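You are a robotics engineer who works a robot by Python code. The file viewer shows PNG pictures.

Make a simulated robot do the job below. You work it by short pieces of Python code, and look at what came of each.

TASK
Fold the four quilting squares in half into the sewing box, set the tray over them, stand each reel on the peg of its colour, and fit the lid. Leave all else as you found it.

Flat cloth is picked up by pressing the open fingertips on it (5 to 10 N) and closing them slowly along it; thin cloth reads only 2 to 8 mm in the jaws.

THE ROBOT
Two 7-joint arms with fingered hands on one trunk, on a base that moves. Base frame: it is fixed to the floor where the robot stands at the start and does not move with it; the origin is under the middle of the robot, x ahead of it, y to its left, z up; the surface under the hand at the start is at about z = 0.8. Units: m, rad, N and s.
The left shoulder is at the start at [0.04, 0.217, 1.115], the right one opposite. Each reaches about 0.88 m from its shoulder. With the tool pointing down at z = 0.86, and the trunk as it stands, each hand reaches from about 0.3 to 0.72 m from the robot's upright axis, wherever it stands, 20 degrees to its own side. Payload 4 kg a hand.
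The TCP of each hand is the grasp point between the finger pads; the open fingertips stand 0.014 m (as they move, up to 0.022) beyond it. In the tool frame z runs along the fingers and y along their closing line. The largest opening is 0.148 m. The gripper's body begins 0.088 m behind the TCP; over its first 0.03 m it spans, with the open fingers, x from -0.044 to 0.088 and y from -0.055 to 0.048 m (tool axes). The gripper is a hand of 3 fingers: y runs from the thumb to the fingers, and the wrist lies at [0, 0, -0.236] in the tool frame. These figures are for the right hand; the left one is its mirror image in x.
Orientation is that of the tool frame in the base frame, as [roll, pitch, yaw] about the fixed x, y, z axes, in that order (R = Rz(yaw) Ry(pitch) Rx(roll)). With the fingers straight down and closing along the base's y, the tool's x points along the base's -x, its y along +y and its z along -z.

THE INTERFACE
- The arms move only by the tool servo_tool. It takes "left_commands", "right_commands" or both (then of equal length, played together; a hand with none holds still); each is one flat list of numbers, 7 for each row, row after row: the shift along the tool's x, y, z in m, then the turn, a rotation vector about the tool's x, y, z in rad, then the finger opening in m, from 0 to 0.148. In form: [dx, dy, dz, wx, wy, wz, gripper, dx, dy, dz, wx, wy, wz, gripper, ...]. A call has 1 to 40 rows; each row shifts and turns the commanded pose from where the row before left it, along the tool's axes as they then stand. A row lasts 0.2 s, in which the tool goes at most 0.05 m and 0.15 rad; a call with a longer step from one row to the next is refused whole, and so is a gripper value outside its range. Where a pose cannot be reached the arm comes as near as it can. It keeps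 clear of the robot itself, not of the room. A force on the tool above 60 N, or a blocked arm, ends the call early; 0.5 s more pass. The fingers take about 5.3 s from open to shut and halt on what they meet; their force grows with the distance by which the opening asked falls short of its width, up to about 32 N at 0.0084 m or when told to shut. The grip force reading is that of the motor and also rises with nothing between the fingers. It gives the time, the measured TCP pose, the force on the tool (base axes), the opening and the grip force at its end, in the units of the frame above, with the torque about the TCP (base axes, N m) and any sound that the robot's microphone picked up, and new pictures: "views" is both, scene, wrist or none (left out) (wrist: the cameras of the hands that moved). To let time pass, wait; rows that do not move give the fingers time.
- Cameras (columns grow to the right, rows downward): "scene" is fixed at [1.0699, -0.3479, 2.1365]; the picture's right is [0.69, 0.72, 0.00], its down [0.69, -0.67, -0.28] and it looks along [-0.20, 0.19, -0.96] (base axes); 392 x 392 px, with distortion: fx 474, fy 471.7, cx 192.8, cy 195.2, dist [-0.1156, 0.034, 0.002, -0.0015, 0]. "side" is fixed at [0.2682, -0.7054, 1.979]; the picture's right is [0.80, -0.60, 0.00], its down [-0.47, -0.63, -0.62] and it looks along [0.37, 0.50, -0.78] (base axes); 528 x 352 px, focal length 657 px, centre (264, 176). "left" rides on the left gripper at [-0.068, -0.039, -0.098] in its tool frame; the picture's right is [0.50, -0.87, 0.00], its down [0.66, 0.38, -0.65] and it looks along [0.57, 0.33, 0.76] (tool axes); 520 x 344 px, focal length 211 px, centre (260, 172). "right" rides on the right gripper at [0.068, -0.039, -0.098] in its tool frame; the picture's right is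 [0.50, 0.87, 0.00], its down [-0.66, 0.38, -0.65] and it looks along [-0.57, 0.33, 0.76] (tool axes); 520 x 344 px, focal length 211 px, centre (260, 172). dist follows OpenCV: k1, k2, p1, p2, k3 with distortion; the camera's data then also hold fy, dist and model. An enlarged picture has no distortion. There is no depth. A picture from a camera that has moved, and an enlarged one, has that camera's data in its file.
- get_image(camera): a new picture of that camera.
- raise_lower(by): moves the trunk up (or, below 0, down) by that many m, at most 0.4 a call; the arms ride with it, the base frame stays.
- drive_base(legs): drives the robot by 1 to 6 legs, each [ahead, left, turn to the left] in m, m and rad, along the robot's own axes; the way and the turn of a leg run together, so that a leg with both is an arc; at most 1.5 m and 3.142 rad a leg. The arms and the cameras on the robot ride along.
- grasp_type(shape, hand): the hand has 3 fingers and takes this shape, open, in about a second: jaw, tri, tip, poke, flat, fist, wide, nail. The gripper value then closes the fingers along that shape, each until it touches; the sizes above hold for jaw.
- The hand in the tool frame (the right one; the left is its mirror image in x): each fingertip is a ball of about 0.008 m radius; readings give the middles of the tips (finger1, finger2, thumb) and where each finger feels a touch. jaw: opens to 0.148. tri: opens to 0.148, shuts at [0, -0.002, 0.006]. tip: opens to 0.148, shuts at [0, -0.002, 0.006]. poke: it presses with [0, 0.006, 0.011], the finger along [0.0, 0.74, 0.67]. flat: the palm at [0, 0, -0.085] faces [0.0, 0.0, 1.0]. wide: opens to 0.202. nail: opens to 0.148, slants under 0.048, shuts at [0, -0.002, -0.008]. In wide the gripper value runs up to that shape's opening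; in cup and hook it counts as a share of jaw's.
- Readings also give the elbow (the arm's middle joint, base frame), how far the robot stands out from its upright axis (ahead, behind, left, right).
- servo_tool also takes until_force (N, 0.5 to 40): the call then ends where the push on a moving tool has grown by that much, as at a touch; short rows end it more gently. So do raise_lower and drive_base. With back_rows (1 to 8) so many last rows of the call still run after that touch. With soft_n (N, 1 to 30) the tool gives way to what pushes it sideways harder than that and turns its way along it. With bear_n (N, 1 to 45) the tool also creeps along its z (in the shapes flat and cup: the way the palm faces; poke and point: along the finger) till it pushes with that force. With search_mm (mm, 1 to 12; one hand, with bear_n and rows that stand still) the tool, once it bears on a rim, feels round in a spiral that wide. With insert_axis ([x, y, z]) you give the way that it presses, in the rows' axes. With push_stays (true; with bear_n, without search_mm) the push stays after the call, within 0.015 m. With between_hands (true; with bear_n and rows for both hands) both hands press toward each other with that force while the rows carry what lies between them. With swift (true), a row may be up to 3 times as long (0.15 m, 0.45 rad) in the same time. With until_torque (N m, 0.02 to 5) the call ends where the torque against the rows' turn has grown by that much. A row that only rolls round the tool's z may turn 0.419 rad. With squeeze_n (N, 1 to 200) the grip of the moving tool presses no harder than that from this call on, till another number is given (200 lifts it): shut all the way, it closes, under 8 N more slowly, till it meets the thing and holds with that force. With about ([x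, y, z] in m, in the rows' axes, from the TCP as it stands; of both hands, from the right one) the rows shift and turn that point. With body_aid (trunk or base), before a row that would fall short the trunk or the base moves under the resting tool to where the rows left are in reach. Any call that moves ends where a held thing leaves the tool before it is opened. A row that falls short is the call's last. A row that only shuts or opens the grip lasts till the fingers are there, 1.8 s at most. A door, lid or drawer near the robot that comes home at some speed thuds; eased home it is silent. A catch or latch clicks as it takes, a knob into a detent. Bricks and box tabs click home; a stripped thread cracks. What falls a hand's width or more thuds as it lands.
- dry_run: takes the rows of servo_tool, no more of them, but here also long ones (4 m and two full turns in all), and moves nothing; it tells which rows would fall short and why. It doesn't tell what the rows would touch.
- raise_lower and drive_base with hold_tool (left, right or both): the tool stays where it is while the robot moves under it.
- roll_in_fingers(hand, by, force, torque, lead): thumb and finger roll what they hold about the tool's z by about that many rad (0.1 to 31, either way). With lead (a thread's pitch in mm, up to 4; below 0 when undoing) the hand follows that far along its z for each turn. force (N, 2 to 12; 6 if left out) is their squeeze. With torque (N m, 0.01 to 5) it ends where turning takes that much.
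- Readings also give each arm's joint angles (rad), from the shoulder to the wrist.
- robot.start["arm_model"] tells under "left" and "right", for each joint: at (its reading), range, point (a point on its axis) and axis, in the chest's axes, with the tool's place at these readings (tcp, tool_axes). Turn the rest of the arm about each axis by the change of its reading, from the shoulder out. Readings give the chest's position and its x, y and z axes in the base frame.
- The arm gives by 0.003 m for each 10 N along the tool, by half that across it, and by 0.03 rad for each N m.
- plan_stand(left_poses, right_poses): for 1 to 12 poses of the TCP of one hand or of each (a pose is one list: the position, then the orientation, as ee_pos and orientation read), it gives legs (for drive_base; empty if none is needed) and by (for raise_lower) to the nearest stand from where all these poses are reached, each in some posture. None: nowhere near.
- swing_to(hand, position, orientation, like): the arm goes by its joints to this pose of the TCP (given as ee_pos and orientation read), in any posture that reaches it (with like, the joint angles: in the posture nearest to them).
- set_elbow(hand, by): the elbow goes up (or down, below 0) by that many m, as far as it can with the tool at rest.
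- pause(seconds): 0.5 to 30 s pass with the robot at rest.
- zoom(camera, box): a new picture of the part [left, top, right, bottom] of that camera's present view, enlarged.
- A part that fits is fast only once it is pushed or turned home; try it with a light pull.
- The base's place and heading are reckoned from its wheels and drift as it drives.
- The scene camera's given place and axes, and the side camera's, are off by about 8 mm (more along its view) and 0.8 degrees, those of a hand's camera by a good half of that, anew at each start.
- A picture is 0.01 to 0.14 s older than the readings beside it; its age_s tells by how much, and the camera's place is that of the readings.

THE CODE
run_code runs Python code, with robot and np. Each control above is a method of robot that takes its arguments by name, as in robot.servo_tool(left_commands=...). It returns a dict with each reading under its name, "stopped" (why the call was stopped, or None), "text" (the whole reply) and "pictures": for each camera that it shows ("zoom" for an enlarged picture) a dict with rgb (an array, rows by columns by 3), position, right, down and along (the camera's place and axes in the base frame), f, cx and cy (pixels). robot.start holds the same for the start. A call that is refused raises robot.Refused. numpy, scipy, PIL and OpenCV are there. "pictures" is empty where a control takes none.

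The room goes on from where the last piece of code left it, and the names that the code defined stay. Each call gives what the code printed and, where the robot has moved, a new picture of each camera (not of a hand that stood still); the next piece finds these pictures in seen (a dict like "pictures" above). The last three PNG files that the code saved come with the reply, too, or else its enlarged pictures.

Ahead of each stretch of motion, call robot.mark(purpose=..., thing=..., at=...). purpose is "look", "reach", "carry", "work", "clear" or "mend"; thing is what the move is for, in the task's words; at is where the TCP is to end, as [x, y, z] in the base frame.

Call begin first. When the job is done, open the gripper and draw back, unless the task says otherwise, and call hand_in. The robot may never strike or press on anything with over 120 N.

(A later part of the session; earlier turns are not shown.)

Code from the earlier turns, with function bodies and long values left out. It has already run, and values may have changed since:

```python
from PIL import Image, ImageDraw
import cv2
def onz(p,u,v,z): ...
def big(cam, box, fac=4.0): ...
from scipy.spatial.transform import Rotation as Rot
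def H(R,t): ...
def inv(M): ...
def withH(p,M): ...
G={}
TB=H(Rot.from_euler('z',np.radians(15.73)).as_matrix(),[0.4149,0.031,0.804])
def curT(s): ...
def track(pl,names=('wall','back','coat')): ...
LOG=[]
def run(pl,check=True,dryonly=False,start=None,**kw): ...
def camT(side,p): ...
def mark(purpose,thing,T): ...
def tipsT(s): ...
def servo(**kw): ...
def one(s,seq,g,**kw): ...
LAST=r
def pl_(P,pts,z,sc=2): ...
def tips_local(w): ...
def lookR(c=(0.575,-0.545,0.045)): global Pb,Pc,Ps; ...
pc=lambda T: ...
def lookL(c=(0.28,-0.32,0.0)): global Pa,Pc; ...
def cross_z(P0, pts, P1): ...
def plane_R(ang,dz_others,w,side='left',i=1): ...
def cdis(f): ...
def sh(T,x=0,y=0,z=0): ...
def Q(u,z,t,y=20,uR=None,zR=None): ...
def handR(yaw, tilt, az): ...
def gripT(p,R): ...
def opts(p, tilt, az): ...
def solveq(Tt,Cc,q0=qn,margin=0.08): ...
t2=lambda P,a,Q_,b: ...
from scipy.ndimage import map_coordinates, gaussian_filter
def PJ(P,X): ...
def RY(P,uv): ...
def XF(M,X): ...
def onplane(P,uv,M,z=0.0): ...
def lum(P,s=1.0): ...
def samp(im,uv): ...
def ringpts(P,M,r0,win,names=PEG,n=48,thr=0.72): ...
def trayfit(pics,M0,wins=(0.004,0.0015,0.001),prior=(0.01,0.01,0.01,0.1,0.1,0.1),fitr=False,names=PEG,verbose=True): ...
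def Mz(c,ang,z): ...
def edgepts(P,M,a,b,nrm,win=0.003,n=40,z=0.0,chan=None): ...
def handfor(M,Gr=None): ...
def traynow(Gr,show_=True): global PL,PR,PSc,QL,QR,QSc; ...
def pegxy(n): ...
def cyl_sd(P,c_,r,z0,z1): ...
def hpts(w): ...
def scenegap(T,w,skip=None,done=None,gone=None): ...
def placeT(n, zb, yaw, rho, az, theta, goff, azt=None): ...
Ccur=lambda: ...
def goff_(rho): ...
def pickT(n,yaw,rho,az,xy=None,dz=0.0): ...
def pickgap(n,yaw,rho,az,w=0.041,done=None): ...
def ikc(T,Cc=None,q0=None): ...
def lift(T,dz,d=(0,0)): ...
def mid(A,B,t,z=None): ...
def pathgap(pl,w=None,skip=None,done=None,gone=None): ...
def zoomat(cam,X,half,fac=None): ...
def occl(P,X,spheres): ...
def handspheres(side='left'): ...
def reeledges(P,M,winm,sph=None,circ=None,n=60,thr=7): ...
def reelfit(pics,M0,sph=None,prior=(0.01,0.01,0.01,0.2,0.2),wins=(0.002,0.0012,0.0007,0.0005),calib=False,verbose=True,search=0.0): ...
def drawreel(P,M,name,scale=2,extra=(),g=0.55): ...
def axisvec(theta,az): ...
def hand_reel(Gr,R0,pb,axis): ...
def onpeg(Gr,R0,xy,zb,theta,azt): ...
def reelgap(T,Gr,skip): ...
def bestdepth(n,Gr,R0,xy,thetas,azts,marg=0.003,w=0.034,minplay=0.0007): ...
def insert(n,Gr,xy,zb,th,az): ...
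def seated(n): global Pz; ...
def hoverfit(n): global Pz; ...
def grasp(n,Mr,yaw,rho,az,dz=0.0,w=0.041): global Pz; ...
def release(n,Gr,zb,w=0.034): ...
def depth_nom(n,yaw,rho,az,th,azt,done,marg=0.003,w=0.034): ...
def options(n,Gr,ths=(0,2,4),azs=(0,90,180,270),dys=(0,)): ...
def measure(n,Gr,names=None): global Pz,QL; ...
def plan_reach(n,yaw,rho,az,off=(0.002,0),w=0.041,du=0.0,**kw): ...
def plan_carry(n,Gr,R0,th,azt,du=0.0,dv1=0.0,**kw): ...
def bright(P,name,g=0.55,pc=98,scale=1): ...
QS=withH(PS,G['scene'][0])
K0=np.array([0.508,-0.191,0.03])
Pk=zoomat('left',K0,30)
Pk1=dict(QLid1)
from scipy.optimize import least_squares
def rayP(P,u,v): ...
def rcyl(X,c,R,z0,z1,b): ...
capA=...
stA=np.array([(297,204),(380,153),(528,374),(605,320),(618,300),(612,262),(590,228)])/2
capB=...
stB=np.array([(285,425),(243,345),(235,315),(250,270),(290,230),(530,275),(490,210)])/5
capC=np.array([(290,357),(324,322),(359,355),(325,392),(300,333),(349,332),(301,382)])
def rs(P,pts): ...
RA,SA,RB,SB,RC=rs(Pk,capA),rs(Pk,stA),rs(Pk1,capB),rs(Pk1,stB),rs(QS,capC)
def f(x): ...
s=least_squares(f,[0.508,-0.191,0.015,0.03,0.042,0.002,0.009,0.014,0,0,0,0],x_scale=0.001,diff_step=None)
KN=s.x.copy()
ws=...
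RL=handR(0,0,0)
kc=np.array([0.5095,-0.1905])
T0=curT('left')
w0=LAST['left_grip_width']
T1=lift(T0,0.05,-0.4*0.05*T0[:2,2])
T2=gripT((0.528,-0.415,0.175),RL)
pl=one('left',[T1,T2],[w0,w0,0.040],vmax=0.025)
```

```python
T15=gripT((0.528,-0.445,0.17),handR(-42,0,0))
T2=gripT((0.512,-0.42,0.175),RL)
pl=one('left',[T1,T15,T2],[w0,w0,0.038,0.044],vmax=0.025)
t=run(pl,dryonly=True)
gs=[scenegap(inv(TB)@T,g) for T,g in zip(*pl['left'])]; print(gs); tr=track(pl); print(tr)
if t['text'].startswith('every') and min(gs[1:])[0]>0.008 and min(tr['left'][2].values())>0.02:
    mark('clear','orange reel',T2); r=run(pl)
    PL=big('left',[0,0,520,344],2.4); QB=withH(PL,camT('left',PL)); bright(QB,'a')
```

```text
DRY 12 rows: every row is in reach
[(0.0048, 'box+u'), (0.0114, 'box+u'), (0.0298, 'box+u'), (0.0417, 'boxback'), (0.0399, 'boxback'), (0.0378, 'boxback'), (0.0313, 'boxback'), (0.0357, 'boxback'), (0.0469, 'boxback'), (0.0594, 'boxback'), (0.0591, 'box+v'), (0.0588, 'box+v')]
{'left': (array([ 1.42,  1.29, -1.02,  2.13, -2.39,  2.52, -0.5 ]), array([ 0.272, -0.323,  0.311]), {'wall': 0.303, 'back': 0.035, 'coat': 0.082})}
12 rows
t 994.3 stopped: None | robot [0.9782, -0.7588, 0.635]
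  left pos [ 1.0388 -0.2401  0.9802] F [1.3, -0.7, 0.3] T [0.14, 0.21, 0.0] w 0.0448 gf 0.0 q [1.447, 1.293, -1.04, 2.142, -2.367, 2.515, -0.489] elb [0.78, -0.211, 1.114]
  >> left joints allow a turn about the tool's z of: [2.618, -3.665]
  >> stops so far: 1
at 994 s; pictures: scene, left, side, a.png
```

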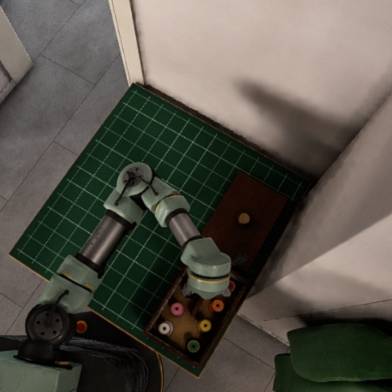

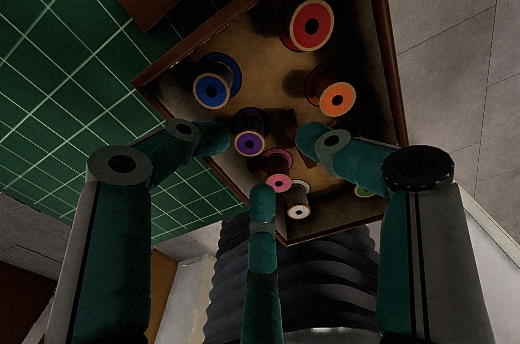

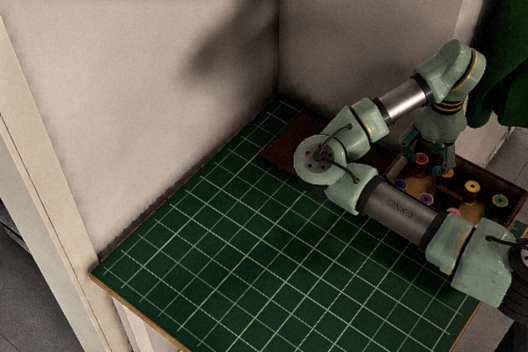

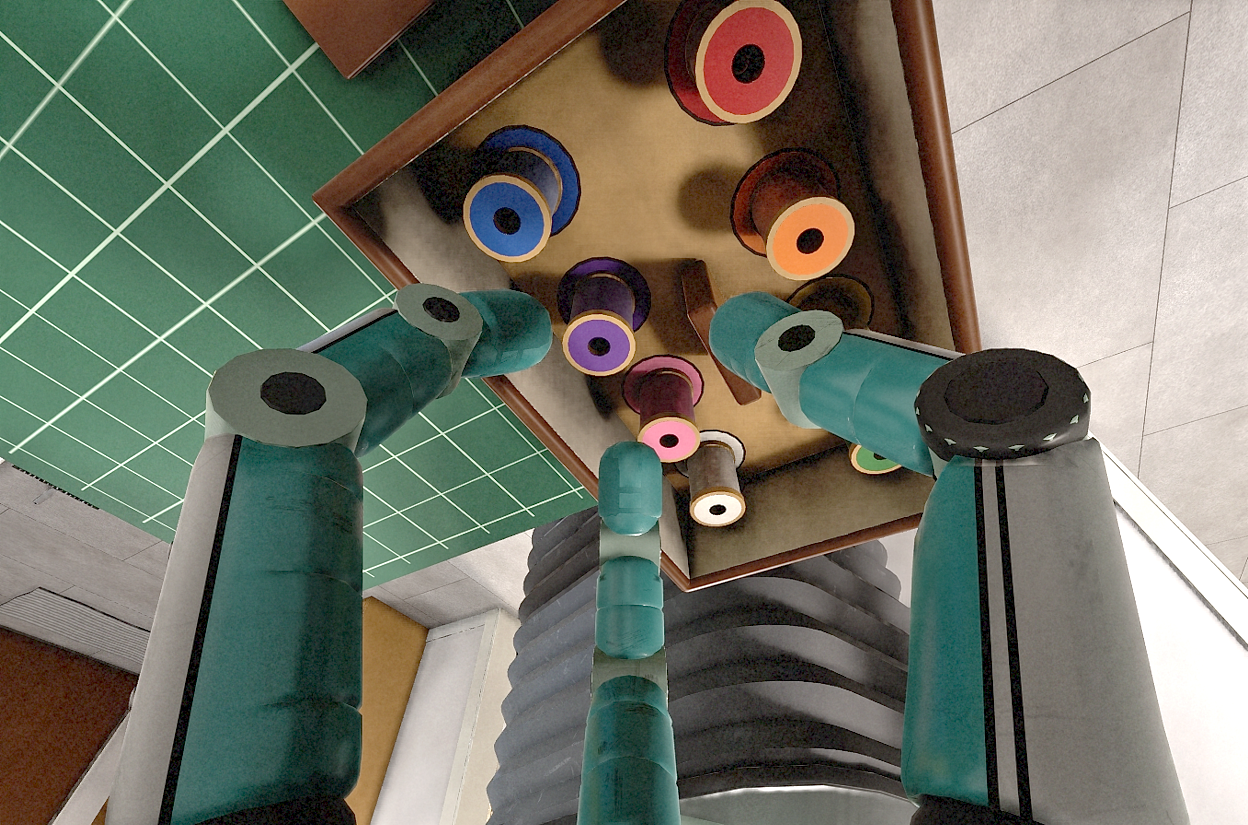

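```python
def edge_rays(P,M,a,b,nrm,z,win=0.003,n=60,spheres=None,thr=12,sig=1.0):
    # returns pixel positions of the strongest colour edge across the segment a-b (frame M)
    im=np.stack([gaussian_filter(255*(P['rgb'][...,k]/255.)**0.5,sig) for k in range(3)],-1); out=[]
    s=np.linspace(-win,win,61)
    for t_ in np.linspace(0,1,n):
        p=np.array(a)*(1-t_)+np.array(b)*t_
        X=XF(M,np.c_[p[0]+s*nrm[0],p[1]+s*nrm[1],z+0*s]); uv=PJ(P,X)
        if ((X-P['position'])@P['along']).min()<0.02: continue
        if spheres is not None:
            o=np.array(P['position']); d=X[30]-o; L=np.linalg.norm(d); d/=L
            tt=(spheres[:,:3]-o)@d; dd=np.linalg.norm(spheres[:,:3]-o-tt[:,None]*d,axis=1)-spheres[:,3]
            if (dd[(tt>0)&(tt<L)]<0.004).any(): continue
        v=np.stack([samp(im[...,k],uv) for k in range(3)],1)
        if np.isnan(v).any(): continue
        g=np.linalg.norm(np.gradient(v,axis=0),axis=1); i=int(np.argmax(g))
        if 3<i<57 and np.linalg.norm(v[max(i-10,0)]-v[min(i+10,60)])>thr:
            den=g[i-1]-2*g[i]+g[i+1]; fr=0.5*(g[i-1]-g[i+1])/den if den!=0 else 0
            out.append(uv[i]+fr*(uv[i+1]-uv[i]))
    return np.array(out).reshape(-1,2)
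MB0=Mz((0.5244,-0.4782),0,0.118); ha,hb=0.0842,0.1288
def sides(a,b,m=0.008): return [((a,-b+m),(a,b-m),(1,0)),((-a,-b+m),(-a,b-m),(-1,0)),((-a+m,b),(a-m,b),(0,1)),((-a+m,-b),(a-m,-b),(0,-1))]
def drawpts(P,ptsl,name,g=0.55):
    im=P['rgb'].astype(float); im=np.ascontiguousarray((255*np.clip(im/max(np.percentile(im,98),40),0,1)**g).astype(np.uint8))
    for pts,col in ptsl:
        for u,v in pts: cv2.circle(im,(int(round((u-0.5)*16)),int(round((v-0.5)*16))),20,col,-1,cv2.LINE_AA,4)
    Image.fromarray(im).save(name+'.png')
hs=handspheres()
EO=[edge_rays(QB,MB0,a,b,nr,-0.001,spheres=hs) for a,b,nr in sides(ha,hb)]
EI=[edge_rays(QB,MB0,a,b,nr,-0.004,win=0.002,spheres=hs) for a,b,nr in sides(0.0765,0.1215)]
drawpts(QB,[(e,(0,255,255)) for e in EO]+[(e,(255,255,0)) for e in EI],'a')
for nm,E,z in (('out',EO,0.117),('in',EI,0.114)):
    for k,e in enumerate(E):
        if len(e)<4: continue
        X=np.array([onz(QB,u,v,z) for u,v in e]); j=0 if k<2 else 1
        s=least_squares(lambda p:(X[:,j]-p[0]-p[1]*(X[:,1-j]-MB0[1-j,3])),[np.median(X[:,j]),0],loss='cauchy',f_scale=0.0002)
        print(nm,k,len(e),round(s.x[0],4),'slope deg',round(np.degrees(s.x[1]),2),round(np.median(np.abs(s.fun))*1000,2))
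print(QB['position'])
```

```text
out 0 28 0.6097 slope deg 0.09 0.04
out 1 11 0.4408 slope deg 0.48 0.07
out 2 32 -0.3482 slope deg -0.06 0.02
out 3 33 -0.6077 slope deg 0.42 0.17
in 0 28 0.6021 slope deg 0.04 0.08
in 1 17 0.4482 slope deg 0.03 0.08
in 2 34 -0.3566 slope deg 0.05 0.05
in 3 34 -0.6001 slope deg 0.12 0.14
[ 0.5508 -0.3532  0.2735]
at 994 s; pictures: a.png
```

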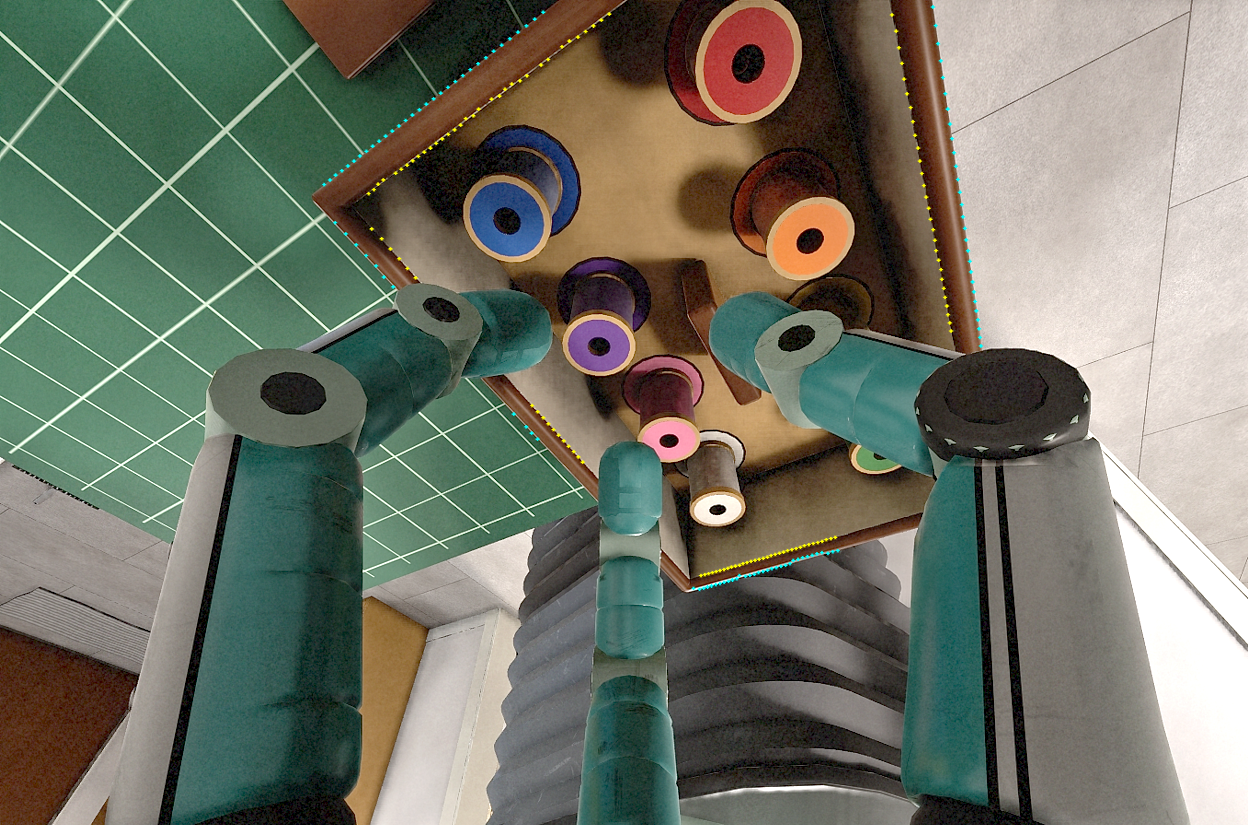

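```python
MB=Mz((0.5252,-0.4782),0,0.118)
Th=gripT((*kc,0.064),RL)
pl=one('left',[gripT((0.509,-0.27,0.155),RL),gripT((kc[0],kc[1]-0.006,0.095),RL),Th],[0.0448,0.05,0.05,0.05],vmax=0.04)
t=run(pl,dryonly=True)
gs=[scenegap(inv(TB)@T,g) for T,g in zip(*pl['left'])]; print(gs); tr=track(pl); print(tr)
if t['text'].startswith('every') and min(gs)[0]>0.008 and min(tr['left'][2].values())>0.02:
    mark('reach','lid',gripT((*kc,0.0225),RL)); r=run(pl)
    PL=big('left',[0,0,520,344],2.4); QH=withH(PL,camT('left',PL)); bright(QH,'a')
    Pk2=zoomat('left',K0,45); bright(Pk2,'b',scale=2)
```

```text
DRY 9 rows: every row is in reach
[(0.0508, 'box+v'), (0.0425, 'box+v'), (0.0377, 'box+v'), (0.0354, 'box+v'), (0.0528, 'box+v'), (0.0659, 'boxback'), (0.0508, 'knob'), (0.0303, 'knob'), (0.0195, 'knob')]
{'left': (array([ 1.25,  1.3 , -1.16,  1.3 , -2.35,  2.02, -1.07]), array([ 0.265, -0.324,  0.288]), {'wall': 0.14, 'back': 0.051, 'coat': 0.168})}
9 rows
t 997.4 stopped: None | robot [0.9782, -0.7588, 0.635]
  left pos [ 0.976  -0.0192  0.8707] F [0.6, -0.4, 0.6] T [0.07, 0.1, 0.01] w 0.0505 gf 0.1 q [1.26, 1.318, -1.166, 1.326, -2.347, 2.019, -1.051] elb [0.77, -0.215, 1.09]
  >> left joints allow a turn about the tool's z of: [1.92, -4.363]
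  >> stops so far: 1
at 997 s; pictures: scene, left, side, a.png, b.png
```

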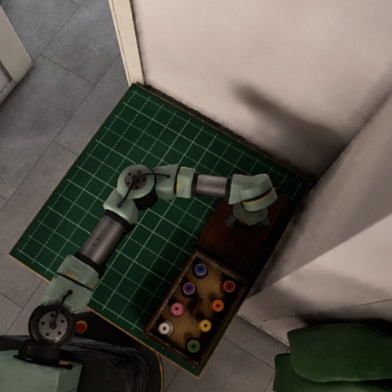

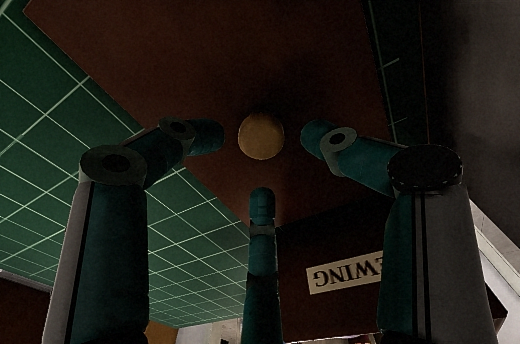

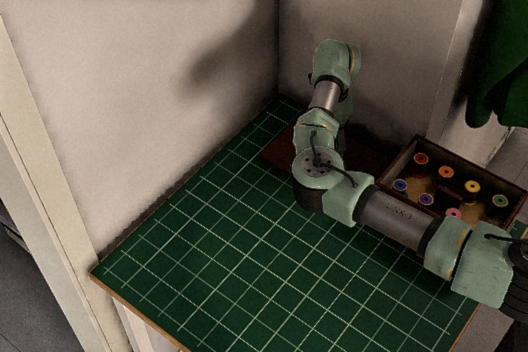

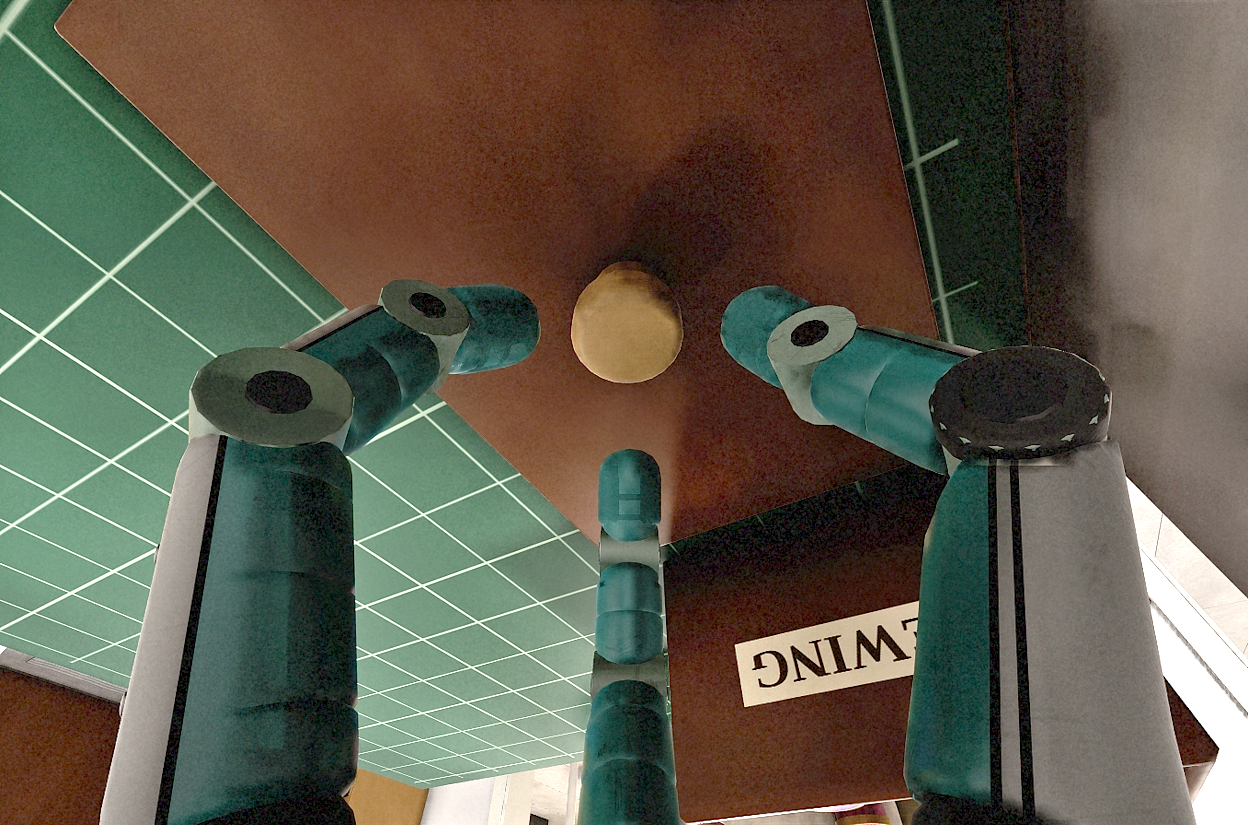

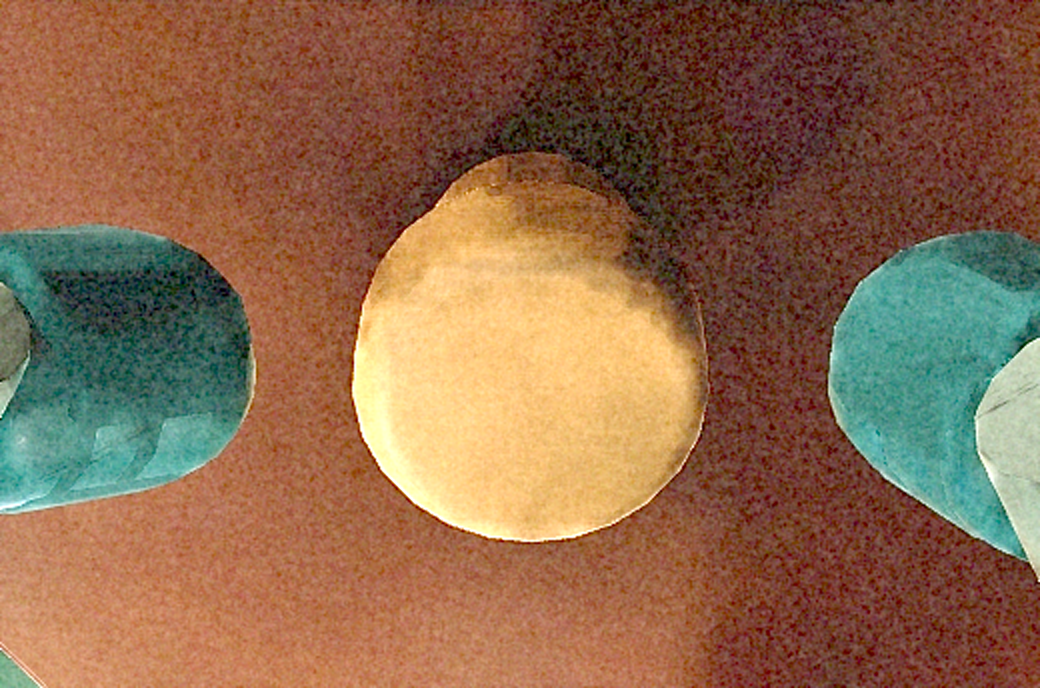

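```python
capD=np.array([(352,385),(360,320),(376,268),(410,226),(470,192),(530,181),(590,194),(700,305),(708,375),(698,435),(660,490),(600,529),(530,541),(460,529),(400,490),(366,440)])/2
stD=np.array([(450,187),(480,163),(530,151),(570,158),(605,180)])/2
RD,SD=rs(Pk2,capD),rs(Pk2,stD)
def f2(x):
    c=x[:2];dz=x[2]; R,z0,z1,b,r,zl=KN[2:8]
    return np.r_[np.array([rcyl(X,c,R,z0+dz,z1+dz,b).min() for X in RD]+[rcyl(X,c,r,zl+dz,z1,0).min() for X in SD])/0.0002,dz/0.0007]
s=least_squares(f2,[*kc,0],x_scale=0.001); print(np.round(s.x*1000,1),np.round(s.fun,1))
ML0=Mz(s.x[:2],0.3,0.0133); hs=handspheres()
EL=[edge_rays(QH,ML0,a,b,nr,-0.0005,win=0.004,spheres=hs,n=80,sig=1.5) for a,b,nr in sides(0.0845,0.1295,0.004)]
drawpts(QH,[(e,(0,255,255)) for e in EL],'a')
for k,e in enumerate(EL):
    if len(e)<4: continue
    X=np.array([onz(QH,u,v,0.0128) for u,v in e]); j=0 if k<2 else 1
    s_=least_squares(lambda p:(X[:,j]-p[0]-p[1]*(X[:,1-j]-ML0[1-j,3])),[np.median(X[:,j]),0],loss='cauchy',f_scale=0.0002)
    print(k,len(e),round(s_.x[0],4),'slope deg',round(np.degrees(s_.x[1]),2),round(np.median(np.abs(s_.fun))*1000,2))
PS=big('scene',[140,245,255,372],6.0); QS2=withH(PS,G['scene'][0]); bright(QS2,'b',scale=1.4)
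print(curT('left'))
```

```text
[ 509.2 -191.    -0.3] [-0.1  0.1  0.4 -0.  -0.5 -0.1 -1.4  0.7 -0.2 -0.3 -0.7 -0.  -0.2  0.2 -0.4 -0.9 -0.2  0.4  0.3  0.1 -0.5 -0.5]
0 30 0.5969 slope deg 0.05 0.04
1 50 0.4245 slope deg -0.56 0.06
3 38 -0.3209 slope deg 0.71 0.2
[[ 0.0002 -1.      0.0021  0.5103]
 [-1.     -0.0001  0.0027 -0.1905]
 [-0.0027 -0.0021 -1.      0.0712]
 [ 0.      0.      0.      1.    ]]
at 997 s; pictures: a.png, b.png
```

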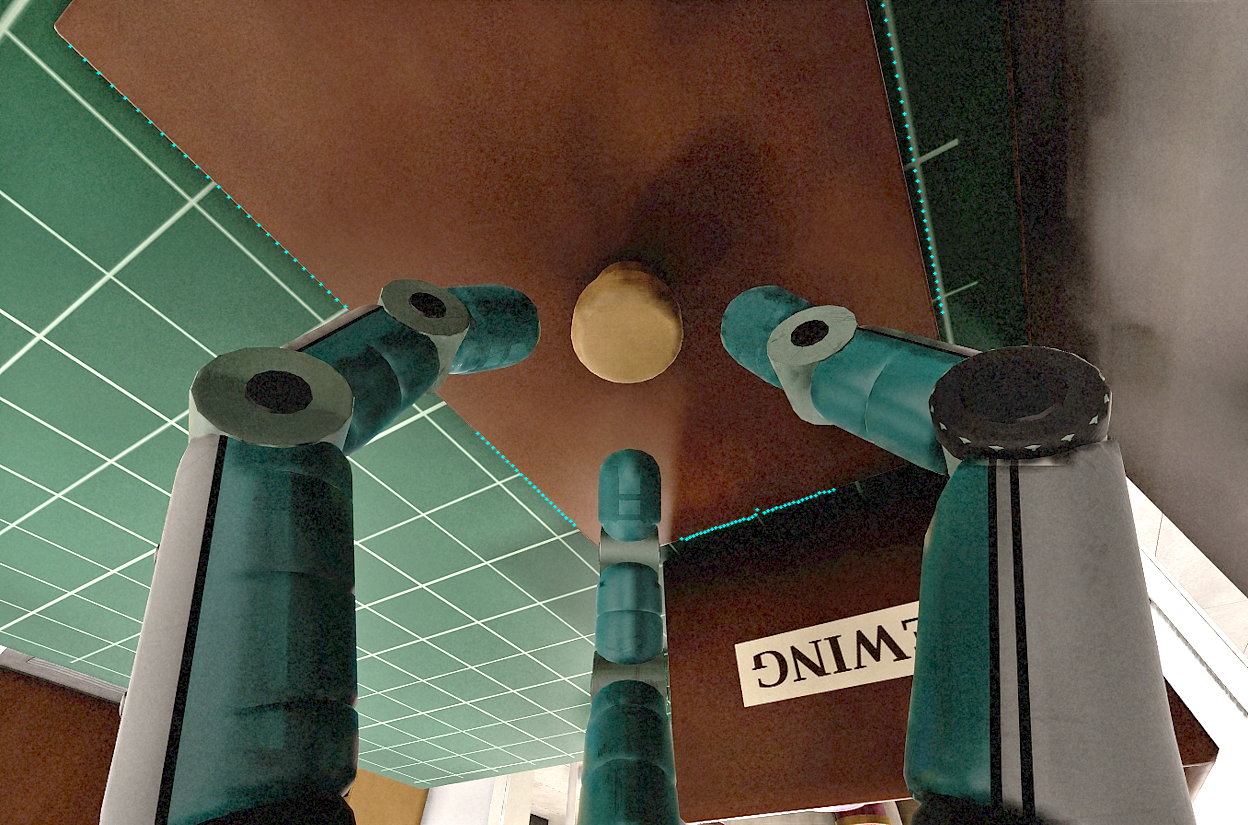

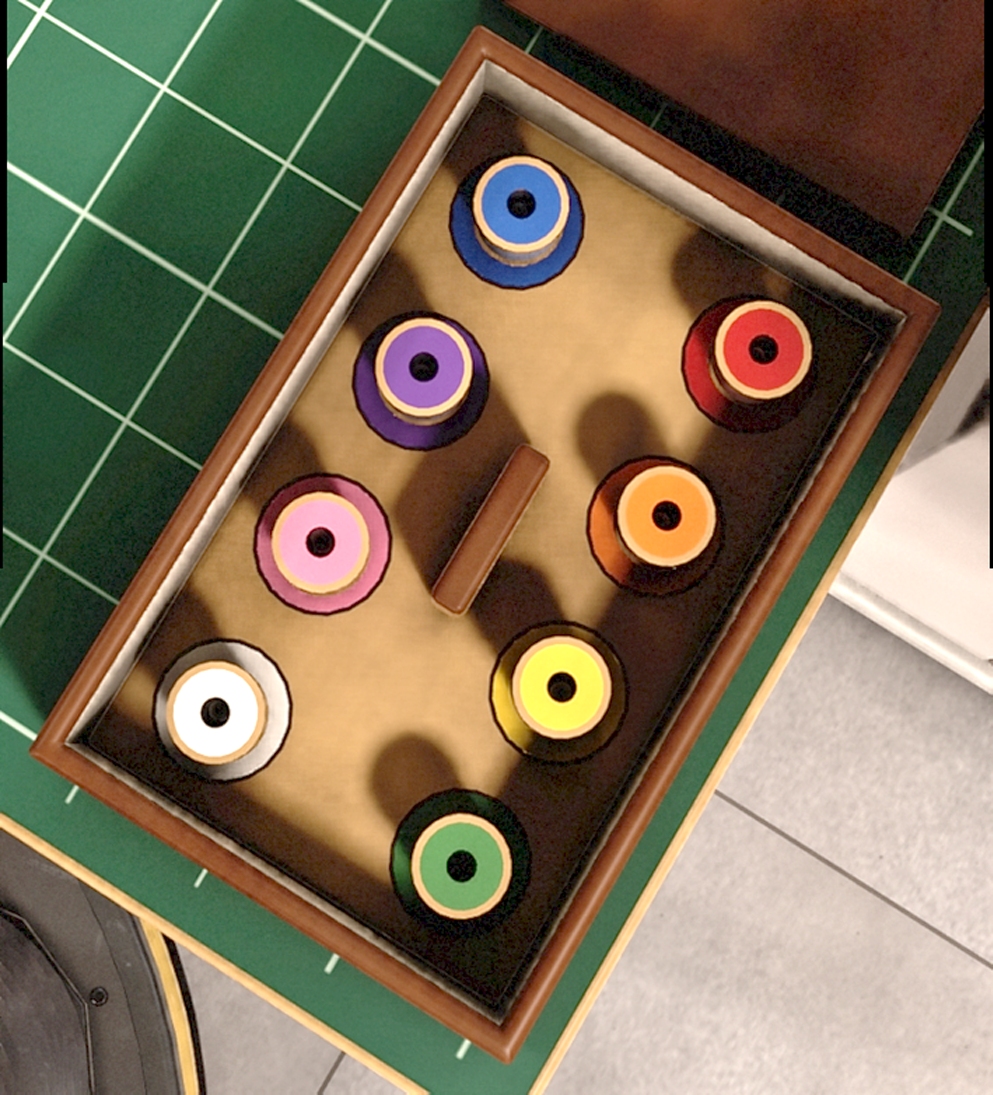

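```python
kc=np.array([0.5092,-0.1910])
Tp=gripT((*kc,0.0218),RL)
mark('reach','lid',Tp)
pl=one('left',[gripT((*kc,0.052),RL),gripT((*kc,0.028),RL),Tp],[0.0505,0.048,0.044,0.044],vmax=0.006)
r=run(pl,until_force=3)
print(np.round(curT('left')[:3,3]-Tp[:3,3],4),np.round(tipsT('left'),4))
```

```text
10 rows
t 999.9 stopped: None | robot [0.9782, -0.7588, 0.635]
  left pos [ 0.9756 -0.0201  0.8291] F [0.5, 0.1, 3.1] T [-0.08, 0.17, 0.01] w 0.0426 gf 0.1 q [1.145, 1.309, -1.148, 1.316, -2.279, 1.876, -0.981] elb [0.77, -0.216, 1.076]
  >> left_touch: [-, [0.025, 0.0143, 0.0148], -]
  >> left joints allow a turn about the tool's z of: [2.094, -4.189]
  >> stops so far: 1
[ 0.0005 -0.0003  0.0018] [[ 0.4944 -0.1652  0.024 ]
 [ 0.4952 -0.2174  0.0236]
 [ 0.5398 -0.192   0.0242]]
at 1000 s; pictures: scene, left, side
```

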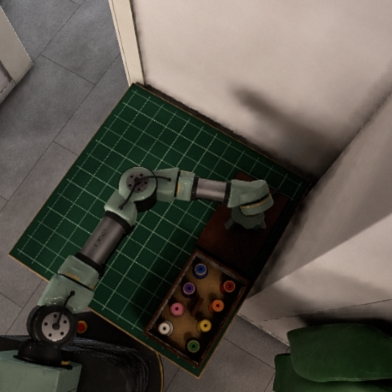

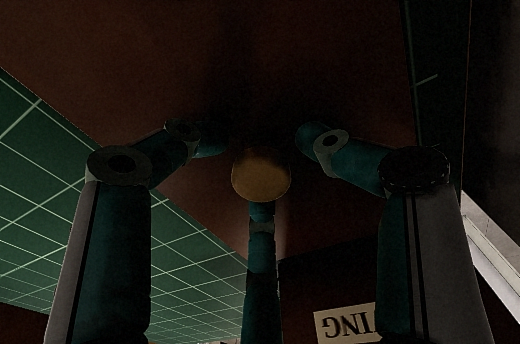

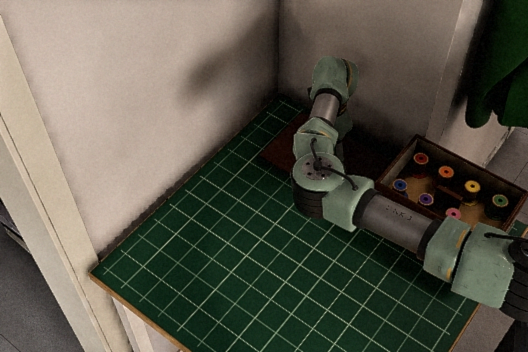

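```python
r=servo(left_commands=[0,0,-0.0006,0,0,0,0.038, 0,0,0,0,0,0,0, 0,0,0,0,0,0,0],squeeze_n=20)
print(np.round(tipsT('left'),4))
PL=big('left',[0,0,520,344],2.4); QG=withH(PL,camT('left',PL)); bright(QG,'a')
```

```text
t 1001.2 stopped: None | robot [0.9782, -0.7588, 0.635]
  left pos [ 0.9756 -0.0198  0.827 ] F [1.4, 0.4, 0.9] T [-0.06, 0.23, 0.0] w 0.0298 gf 20.0 q [1.141, 1.309, -1.148, 1.319, -2.279, 1.873, -0.977] elb [0.77, -0.216, 1.075]
  >> left_touch: [[-0.0087, 0.0061, 0.0011], [0.0098, 0.006, 0.0012], [-0.0012, -0.0135, -0.002]]
  >> left joints allow a turn about the tool's z of: [2.094, -4.189]
  >> stops so far: 1
[[ 0.5018 -0.1766  0.0247]
 [ 0.5025 -0.2051  0.0245]
 [ 0.5266 -0.191   0.0242]]
at 1001 s; pictures: scene, left, side, a.png
```

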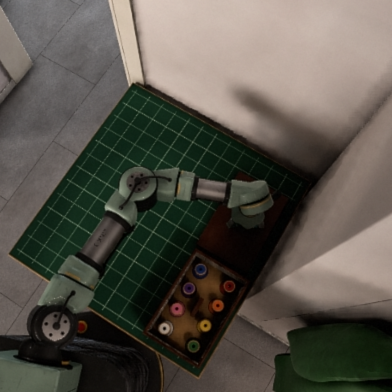

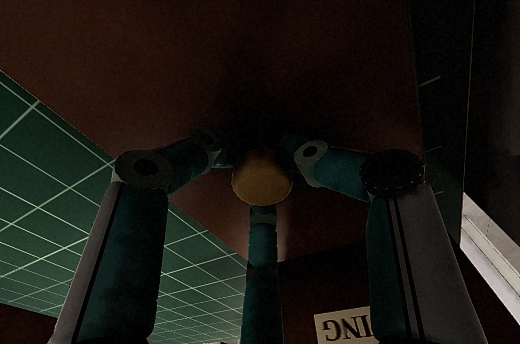

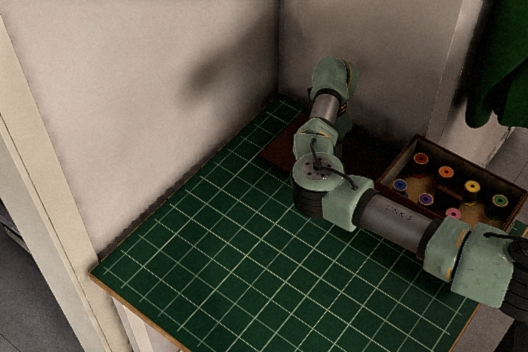

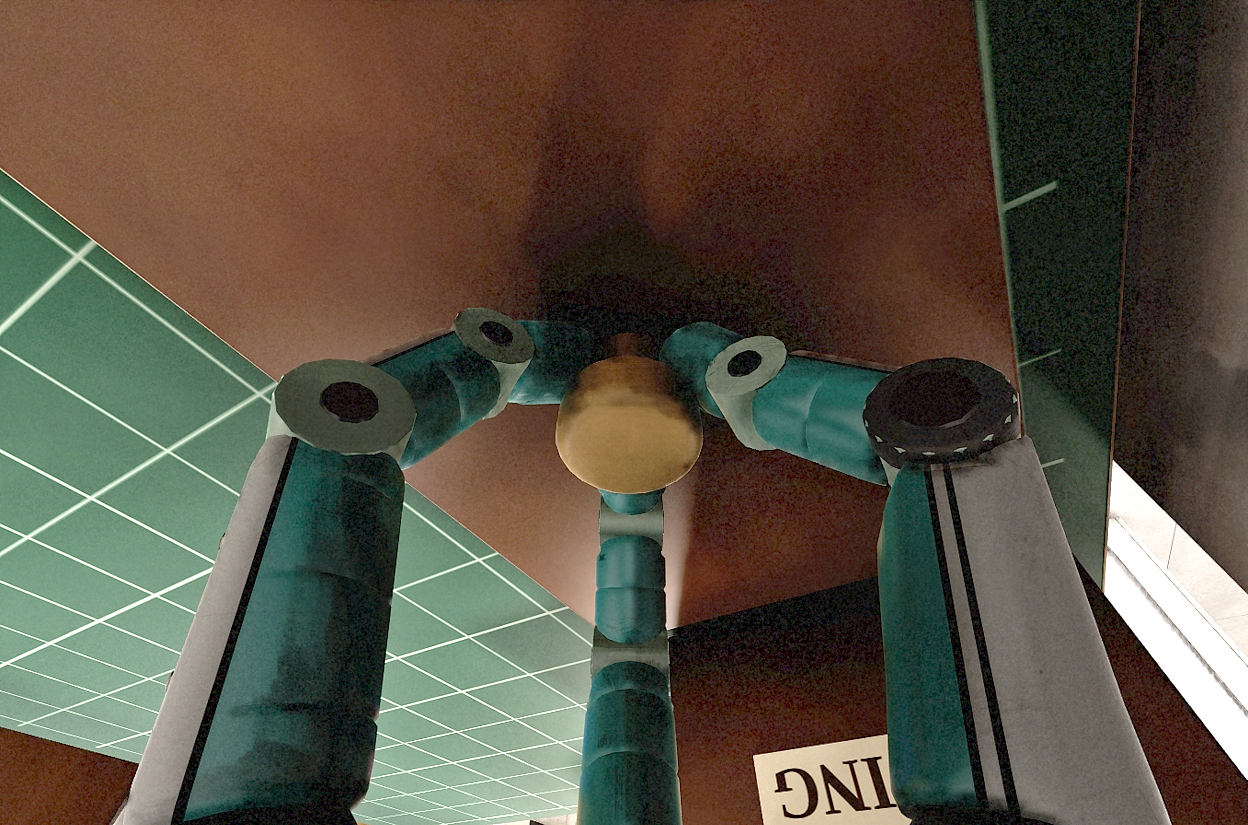

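```python
T0=curT('left'); Tg=H(RL,T0[:3,3])
Tu=lift(Tg,0.14)
mark('carry','lid',H(RL,np.array([0.5252,-0.4782,0.138])))
pl=one('left',[lift(Tg,0.006),lift(Tg,0.03),Tu],0,vmax=0.02)
print(track(pl)); r=run(pl)
PL=big('left',[0,0,520,344],2.4); QU=withH(PL,camT('left',PL)); bright(QU,'a')
Ps=zoomat('side',np.array([*kc,0.15]),75); bright(Ps,'b',scale=2)
```

```text
{'left': (array([ 1.58,  1.28, -1.27,  1.26, -2.56,  2.38, -1.29]), array([ 0.276, -0.322,  0.325]), {'wall': 0.141, 'back': 0.048, 'coat': 0.21})}
10 rows
t 1003.6 stopped: None | robot [0.9782, -0.7588, 0.635]
  left pos [ 0.9755 -0.0195  0.9677] F [0.7, 0.1, -3.1] T [0.0, 0.12, -0.01] w 0.0294 gf 20.1 q [1.593, 1.295, -1.276, 1.283, -2.559, 2.386, -1.285] elb [0.781, -0.211, 1.126]
  >> left_touch: [[-0.0097, 0.0061, 0.0013], [0.0103, 0.0056, 0.0007], [-0.0003, -0.0131, -0.0007]]
  >> left joints allow a turn about the tool's z of: [1.745, -4.363]
  >> stops so far: 1
at 1004 s; pictures: scene, left, side, a.png, b.png
```

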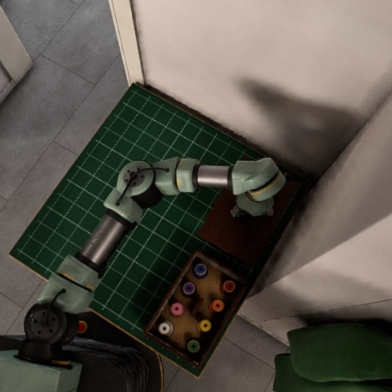

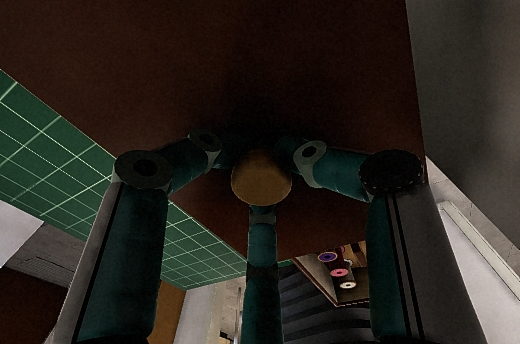

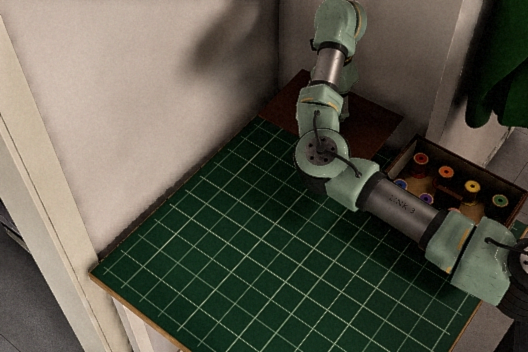

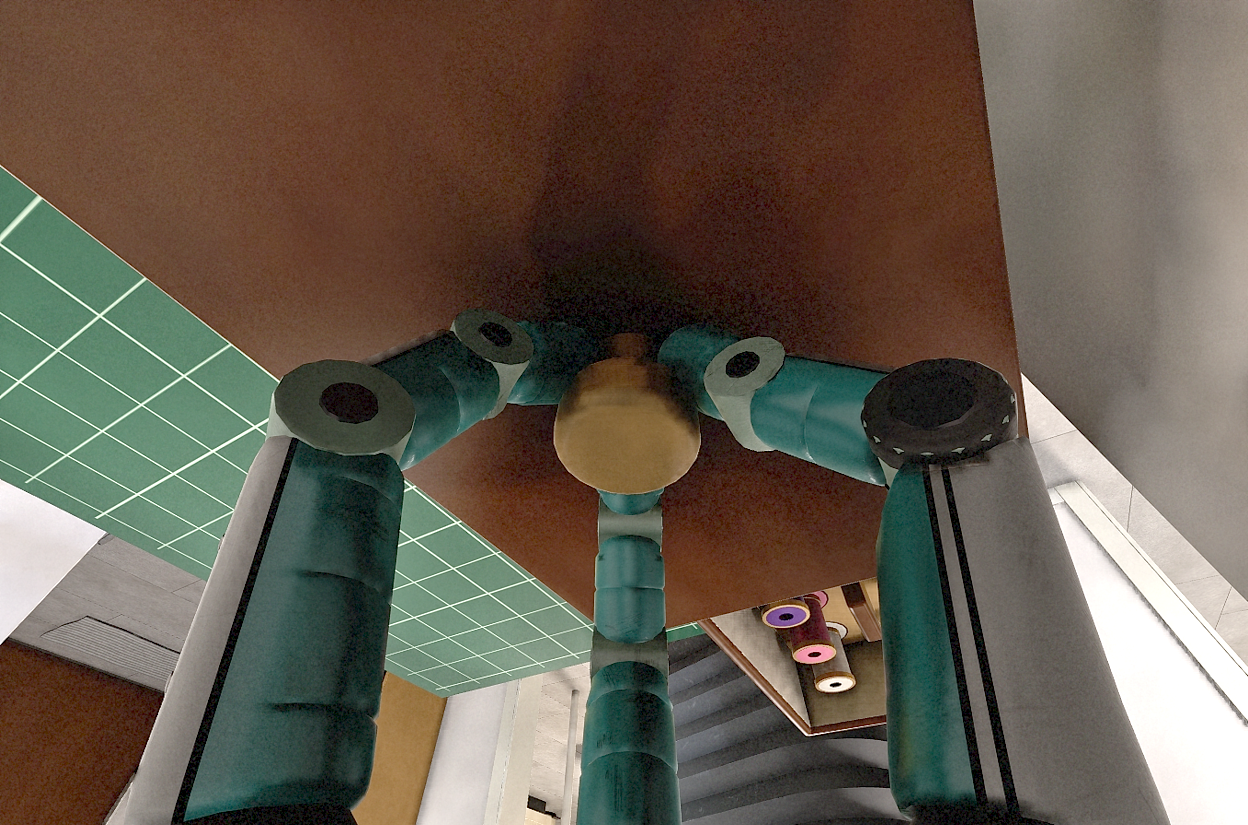

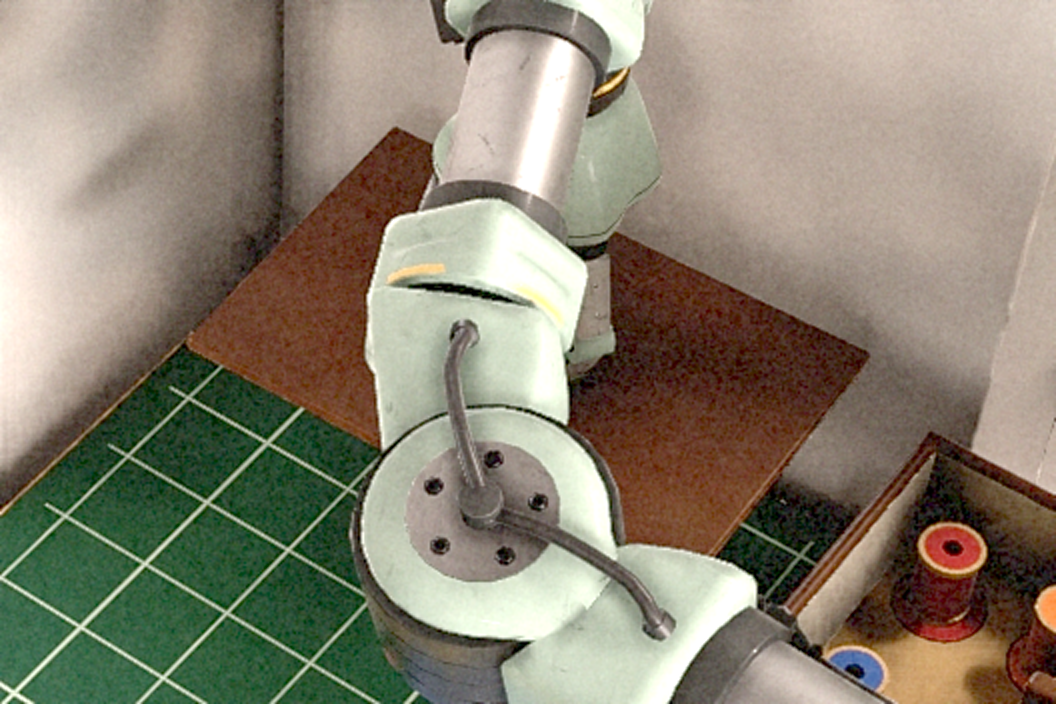

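```python
KR,KZ0,KZ1,KB=KN[2],KN[3]-0.0138,KN[4]-0.0138,KN[5]
def knob_edges(P,M,n=48,win=7):
    # silhouette of the cap: search along image normals around the projected hull
    a=np.linspace(0,2*np.pi,120); pts=[]
    for th in np.linspace(0,np.pi/2,7):
        r_=KR-KB+KB*np.cos(th)
        for z in (KZ1-KB+KB*np.sin(th),KZ0+KB-KB*np.sin(th)): pts.append(np.c_[r_*np.cos(a),r_*np.sin(a),z+0*a])
    uv=PJ(P,XF(M,np.concatenate(pts))); from scipy.spatial import ConvexHull
    hull=uv[ConvexHull(uv).vertices]; c0=hull.mean(0)
    im=np.stack([gaussian_filter(255*(P['rgb'][...,k]/255.)**0.5,1.0) for k in range(3)],-1); out=[]
    ang=np.arctan2(*(hull-c0).T[::-1]); o=np.argsort(ang); rad=np.linalg.norm(hull-c0,axis=1)
    for t in np.linspace(np.radians(-5),np.radians(185),n):
        rr=np.interp((t+np.pi)%(2*np.pi)-np.pi,ang[o],rad[o],period=2*np.pi); s=np.linspace(-win,win,57)
        q=c0+np.outer(rr+s,[np.cos(t),np.sin(t)]); v=np.stack([samp(im[...,k],q) for k in range(3)],1)
        g=np.linalg.norm(np.gradient(v,axis=0),axis=1); i=int(np.argmax(g))
        if 2<i<54: out.append(q[i])
    return np.array(out)
def lid_obs(P,M,hs,win=0.003,a=0.0847,b=0.1297,knob=True):
    E=[edge_rays(P,M,p,q,nr,-0.0005,win=win,spheres=hs,n=120,sig=1.2,thr=10) for p,q,nr in sides(a,b,0.004)]
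    return dict(P=P,E=E,K=knob_edges(P,M) if knob else np.zeros((0,2)))
def dirs(P,uv):
    d=np.array(P['along'])+np.outer((uv[:,0]-P['cx'])/P['f'],P['right'])+np.outer((uv[:,1]-P['cy'])/P['f'],P['down'])
    return d/np.linalg.norm(d,axis=1)[:,None]
def lid_res(O,M,a,b,rho=0.0015):
    Mi=inv(M); o=XF(Mi,[O['P']['position']])[0]; e=[]
    for k,uv in enumerate(O['E']):
        if len(uv)<4: continue
        d=dirs(O['P'],uv)@M[:3,:3]; j=0 if k<2 else 1; sg=1 if k%2==0 else -1; h=(a,b)[j]
        d2=np.c_[sg*d[:,j],d[:,2]]; nrm=np.linalg.norm(d2,axis=1); d2/=nrm[:,None]; n2=np.c_[-d2[:,1],d2[:,0]]
        e.append((n2@(np.array([sg*o[j],o[2]])-np.array([h-rho,-rho]))-rho))
    if len(O['K']):
        d=dirs(O['P'],O['K'])@M[:3,:3]; t0=d@(np.array([0,0,0.022])-o); ts=np.linspace(-0.025,0.025,201)
        X=o+d[:,None,:]*(t0[:,None]+ts)[...,None]
        e.append(rcyl(X.reshape(-1,3),(0,0),KR,KZ0,KZ1,KB).reshape(len(d),-1).min(1))
    return np.concatenate(e)
def dM(M,x): return M@H(Rot.from_rotvec(x[3:6]).as_matrix(),x[:3])
MLt=Mz(kc,0.6,0.0135); hsU=handspheres()
TU=curT('left'); TG=TU.copy(); TG[:3,3]=T0[:3,3]; TG[:3,:3]=T0[:3,:3]
MU0=TU@inv(TG)@MLt
hsG=np.c_[XF(TG@inv(TU),hsU[:,:3]),hsU[:,3]]
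OH=lid_obs(QH,MLt,hs,win=0.002); OG=lid_obs(QG,MLt,hsG,win=0.002); OU=lid_obs(QU,MU0,hsU)
OG['E'][0]=np.zeros((0,2))
def F(x):
    a,b=x[:2]; MH=dM(MLt,np.r_[x[2:5],0,0,x[5]]); MG=dM(MLt,np.r_[x[6:9],0,0,x[9]]); MU=dM(MU0,x[10:16])
    return np.r_[lid_res(OH,MH,a,b),lid_res(OG,MG,a,b),lid_res(OU,MU,a,b),(b-a-0.045)*3]/0.00015
s=least_squares(F,np.r_[0.0847,0.1297,np.zeros(14)],x_scale=np.r_[[0.001]*5,0.01,[0.001]*3,0.01,[0.001]*3,[0.01]*3],loss='cauchy')
x=s.x; LA,LB=x[:2]; print('half',np.round(x[:2]*1000,2),'med',np.median(np.abs(s.fun)))
def pr(M): print(np.round(M[:3,3],4),np.round(Rot.from_matrix(M[:3,:3]).as_euler('xyz',degrees=True),2))
pr(dM(MLt,np.r_[x[2:5],0,0,x[5]])); pr(dM(MLt,np.r_[x[6:9],0,0,x[9]])); MU=dM(MU0,x[10:16]); pr(MU); pr(MU0)
GL=inv(TU)@MU; print(np.round(GL,4))
drawpts(QU,[(e,(0,255,255)) for e in OU['E']]+[(OU['K'],(255,255,0))],'a')
drawpts(QH,[(e,(0,255,255)) for e in OH['E']]+[(OH['K'],(255,255,0))],'b')
```

```text
half [ 84.56 129.5 ] med 0.6546737715710522
[ 0.5096 -0.1905  0.0143] [0.   0.   0.56]
[ 0.5097 -0.1919  0.0135] [0.   0.   0.79]
[ 0.5103 -0.1893  0.156 ] [-0.1  -0.73 -0.1 ]
[ 0.5091 -0.1906  0.1542] [-0.23 -0.01  1.  ]
[[ 0.0068 -1.     -0.0005 -0.0012]
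 [-0.9999 -0.0068  0.0116 -0.0006]
 [-0.0117  0.0005 -0.9999  0.0122]
 [ 0.      0.      0.      1.    ]]
at 1004 s; pictures: a.png, b.png
```

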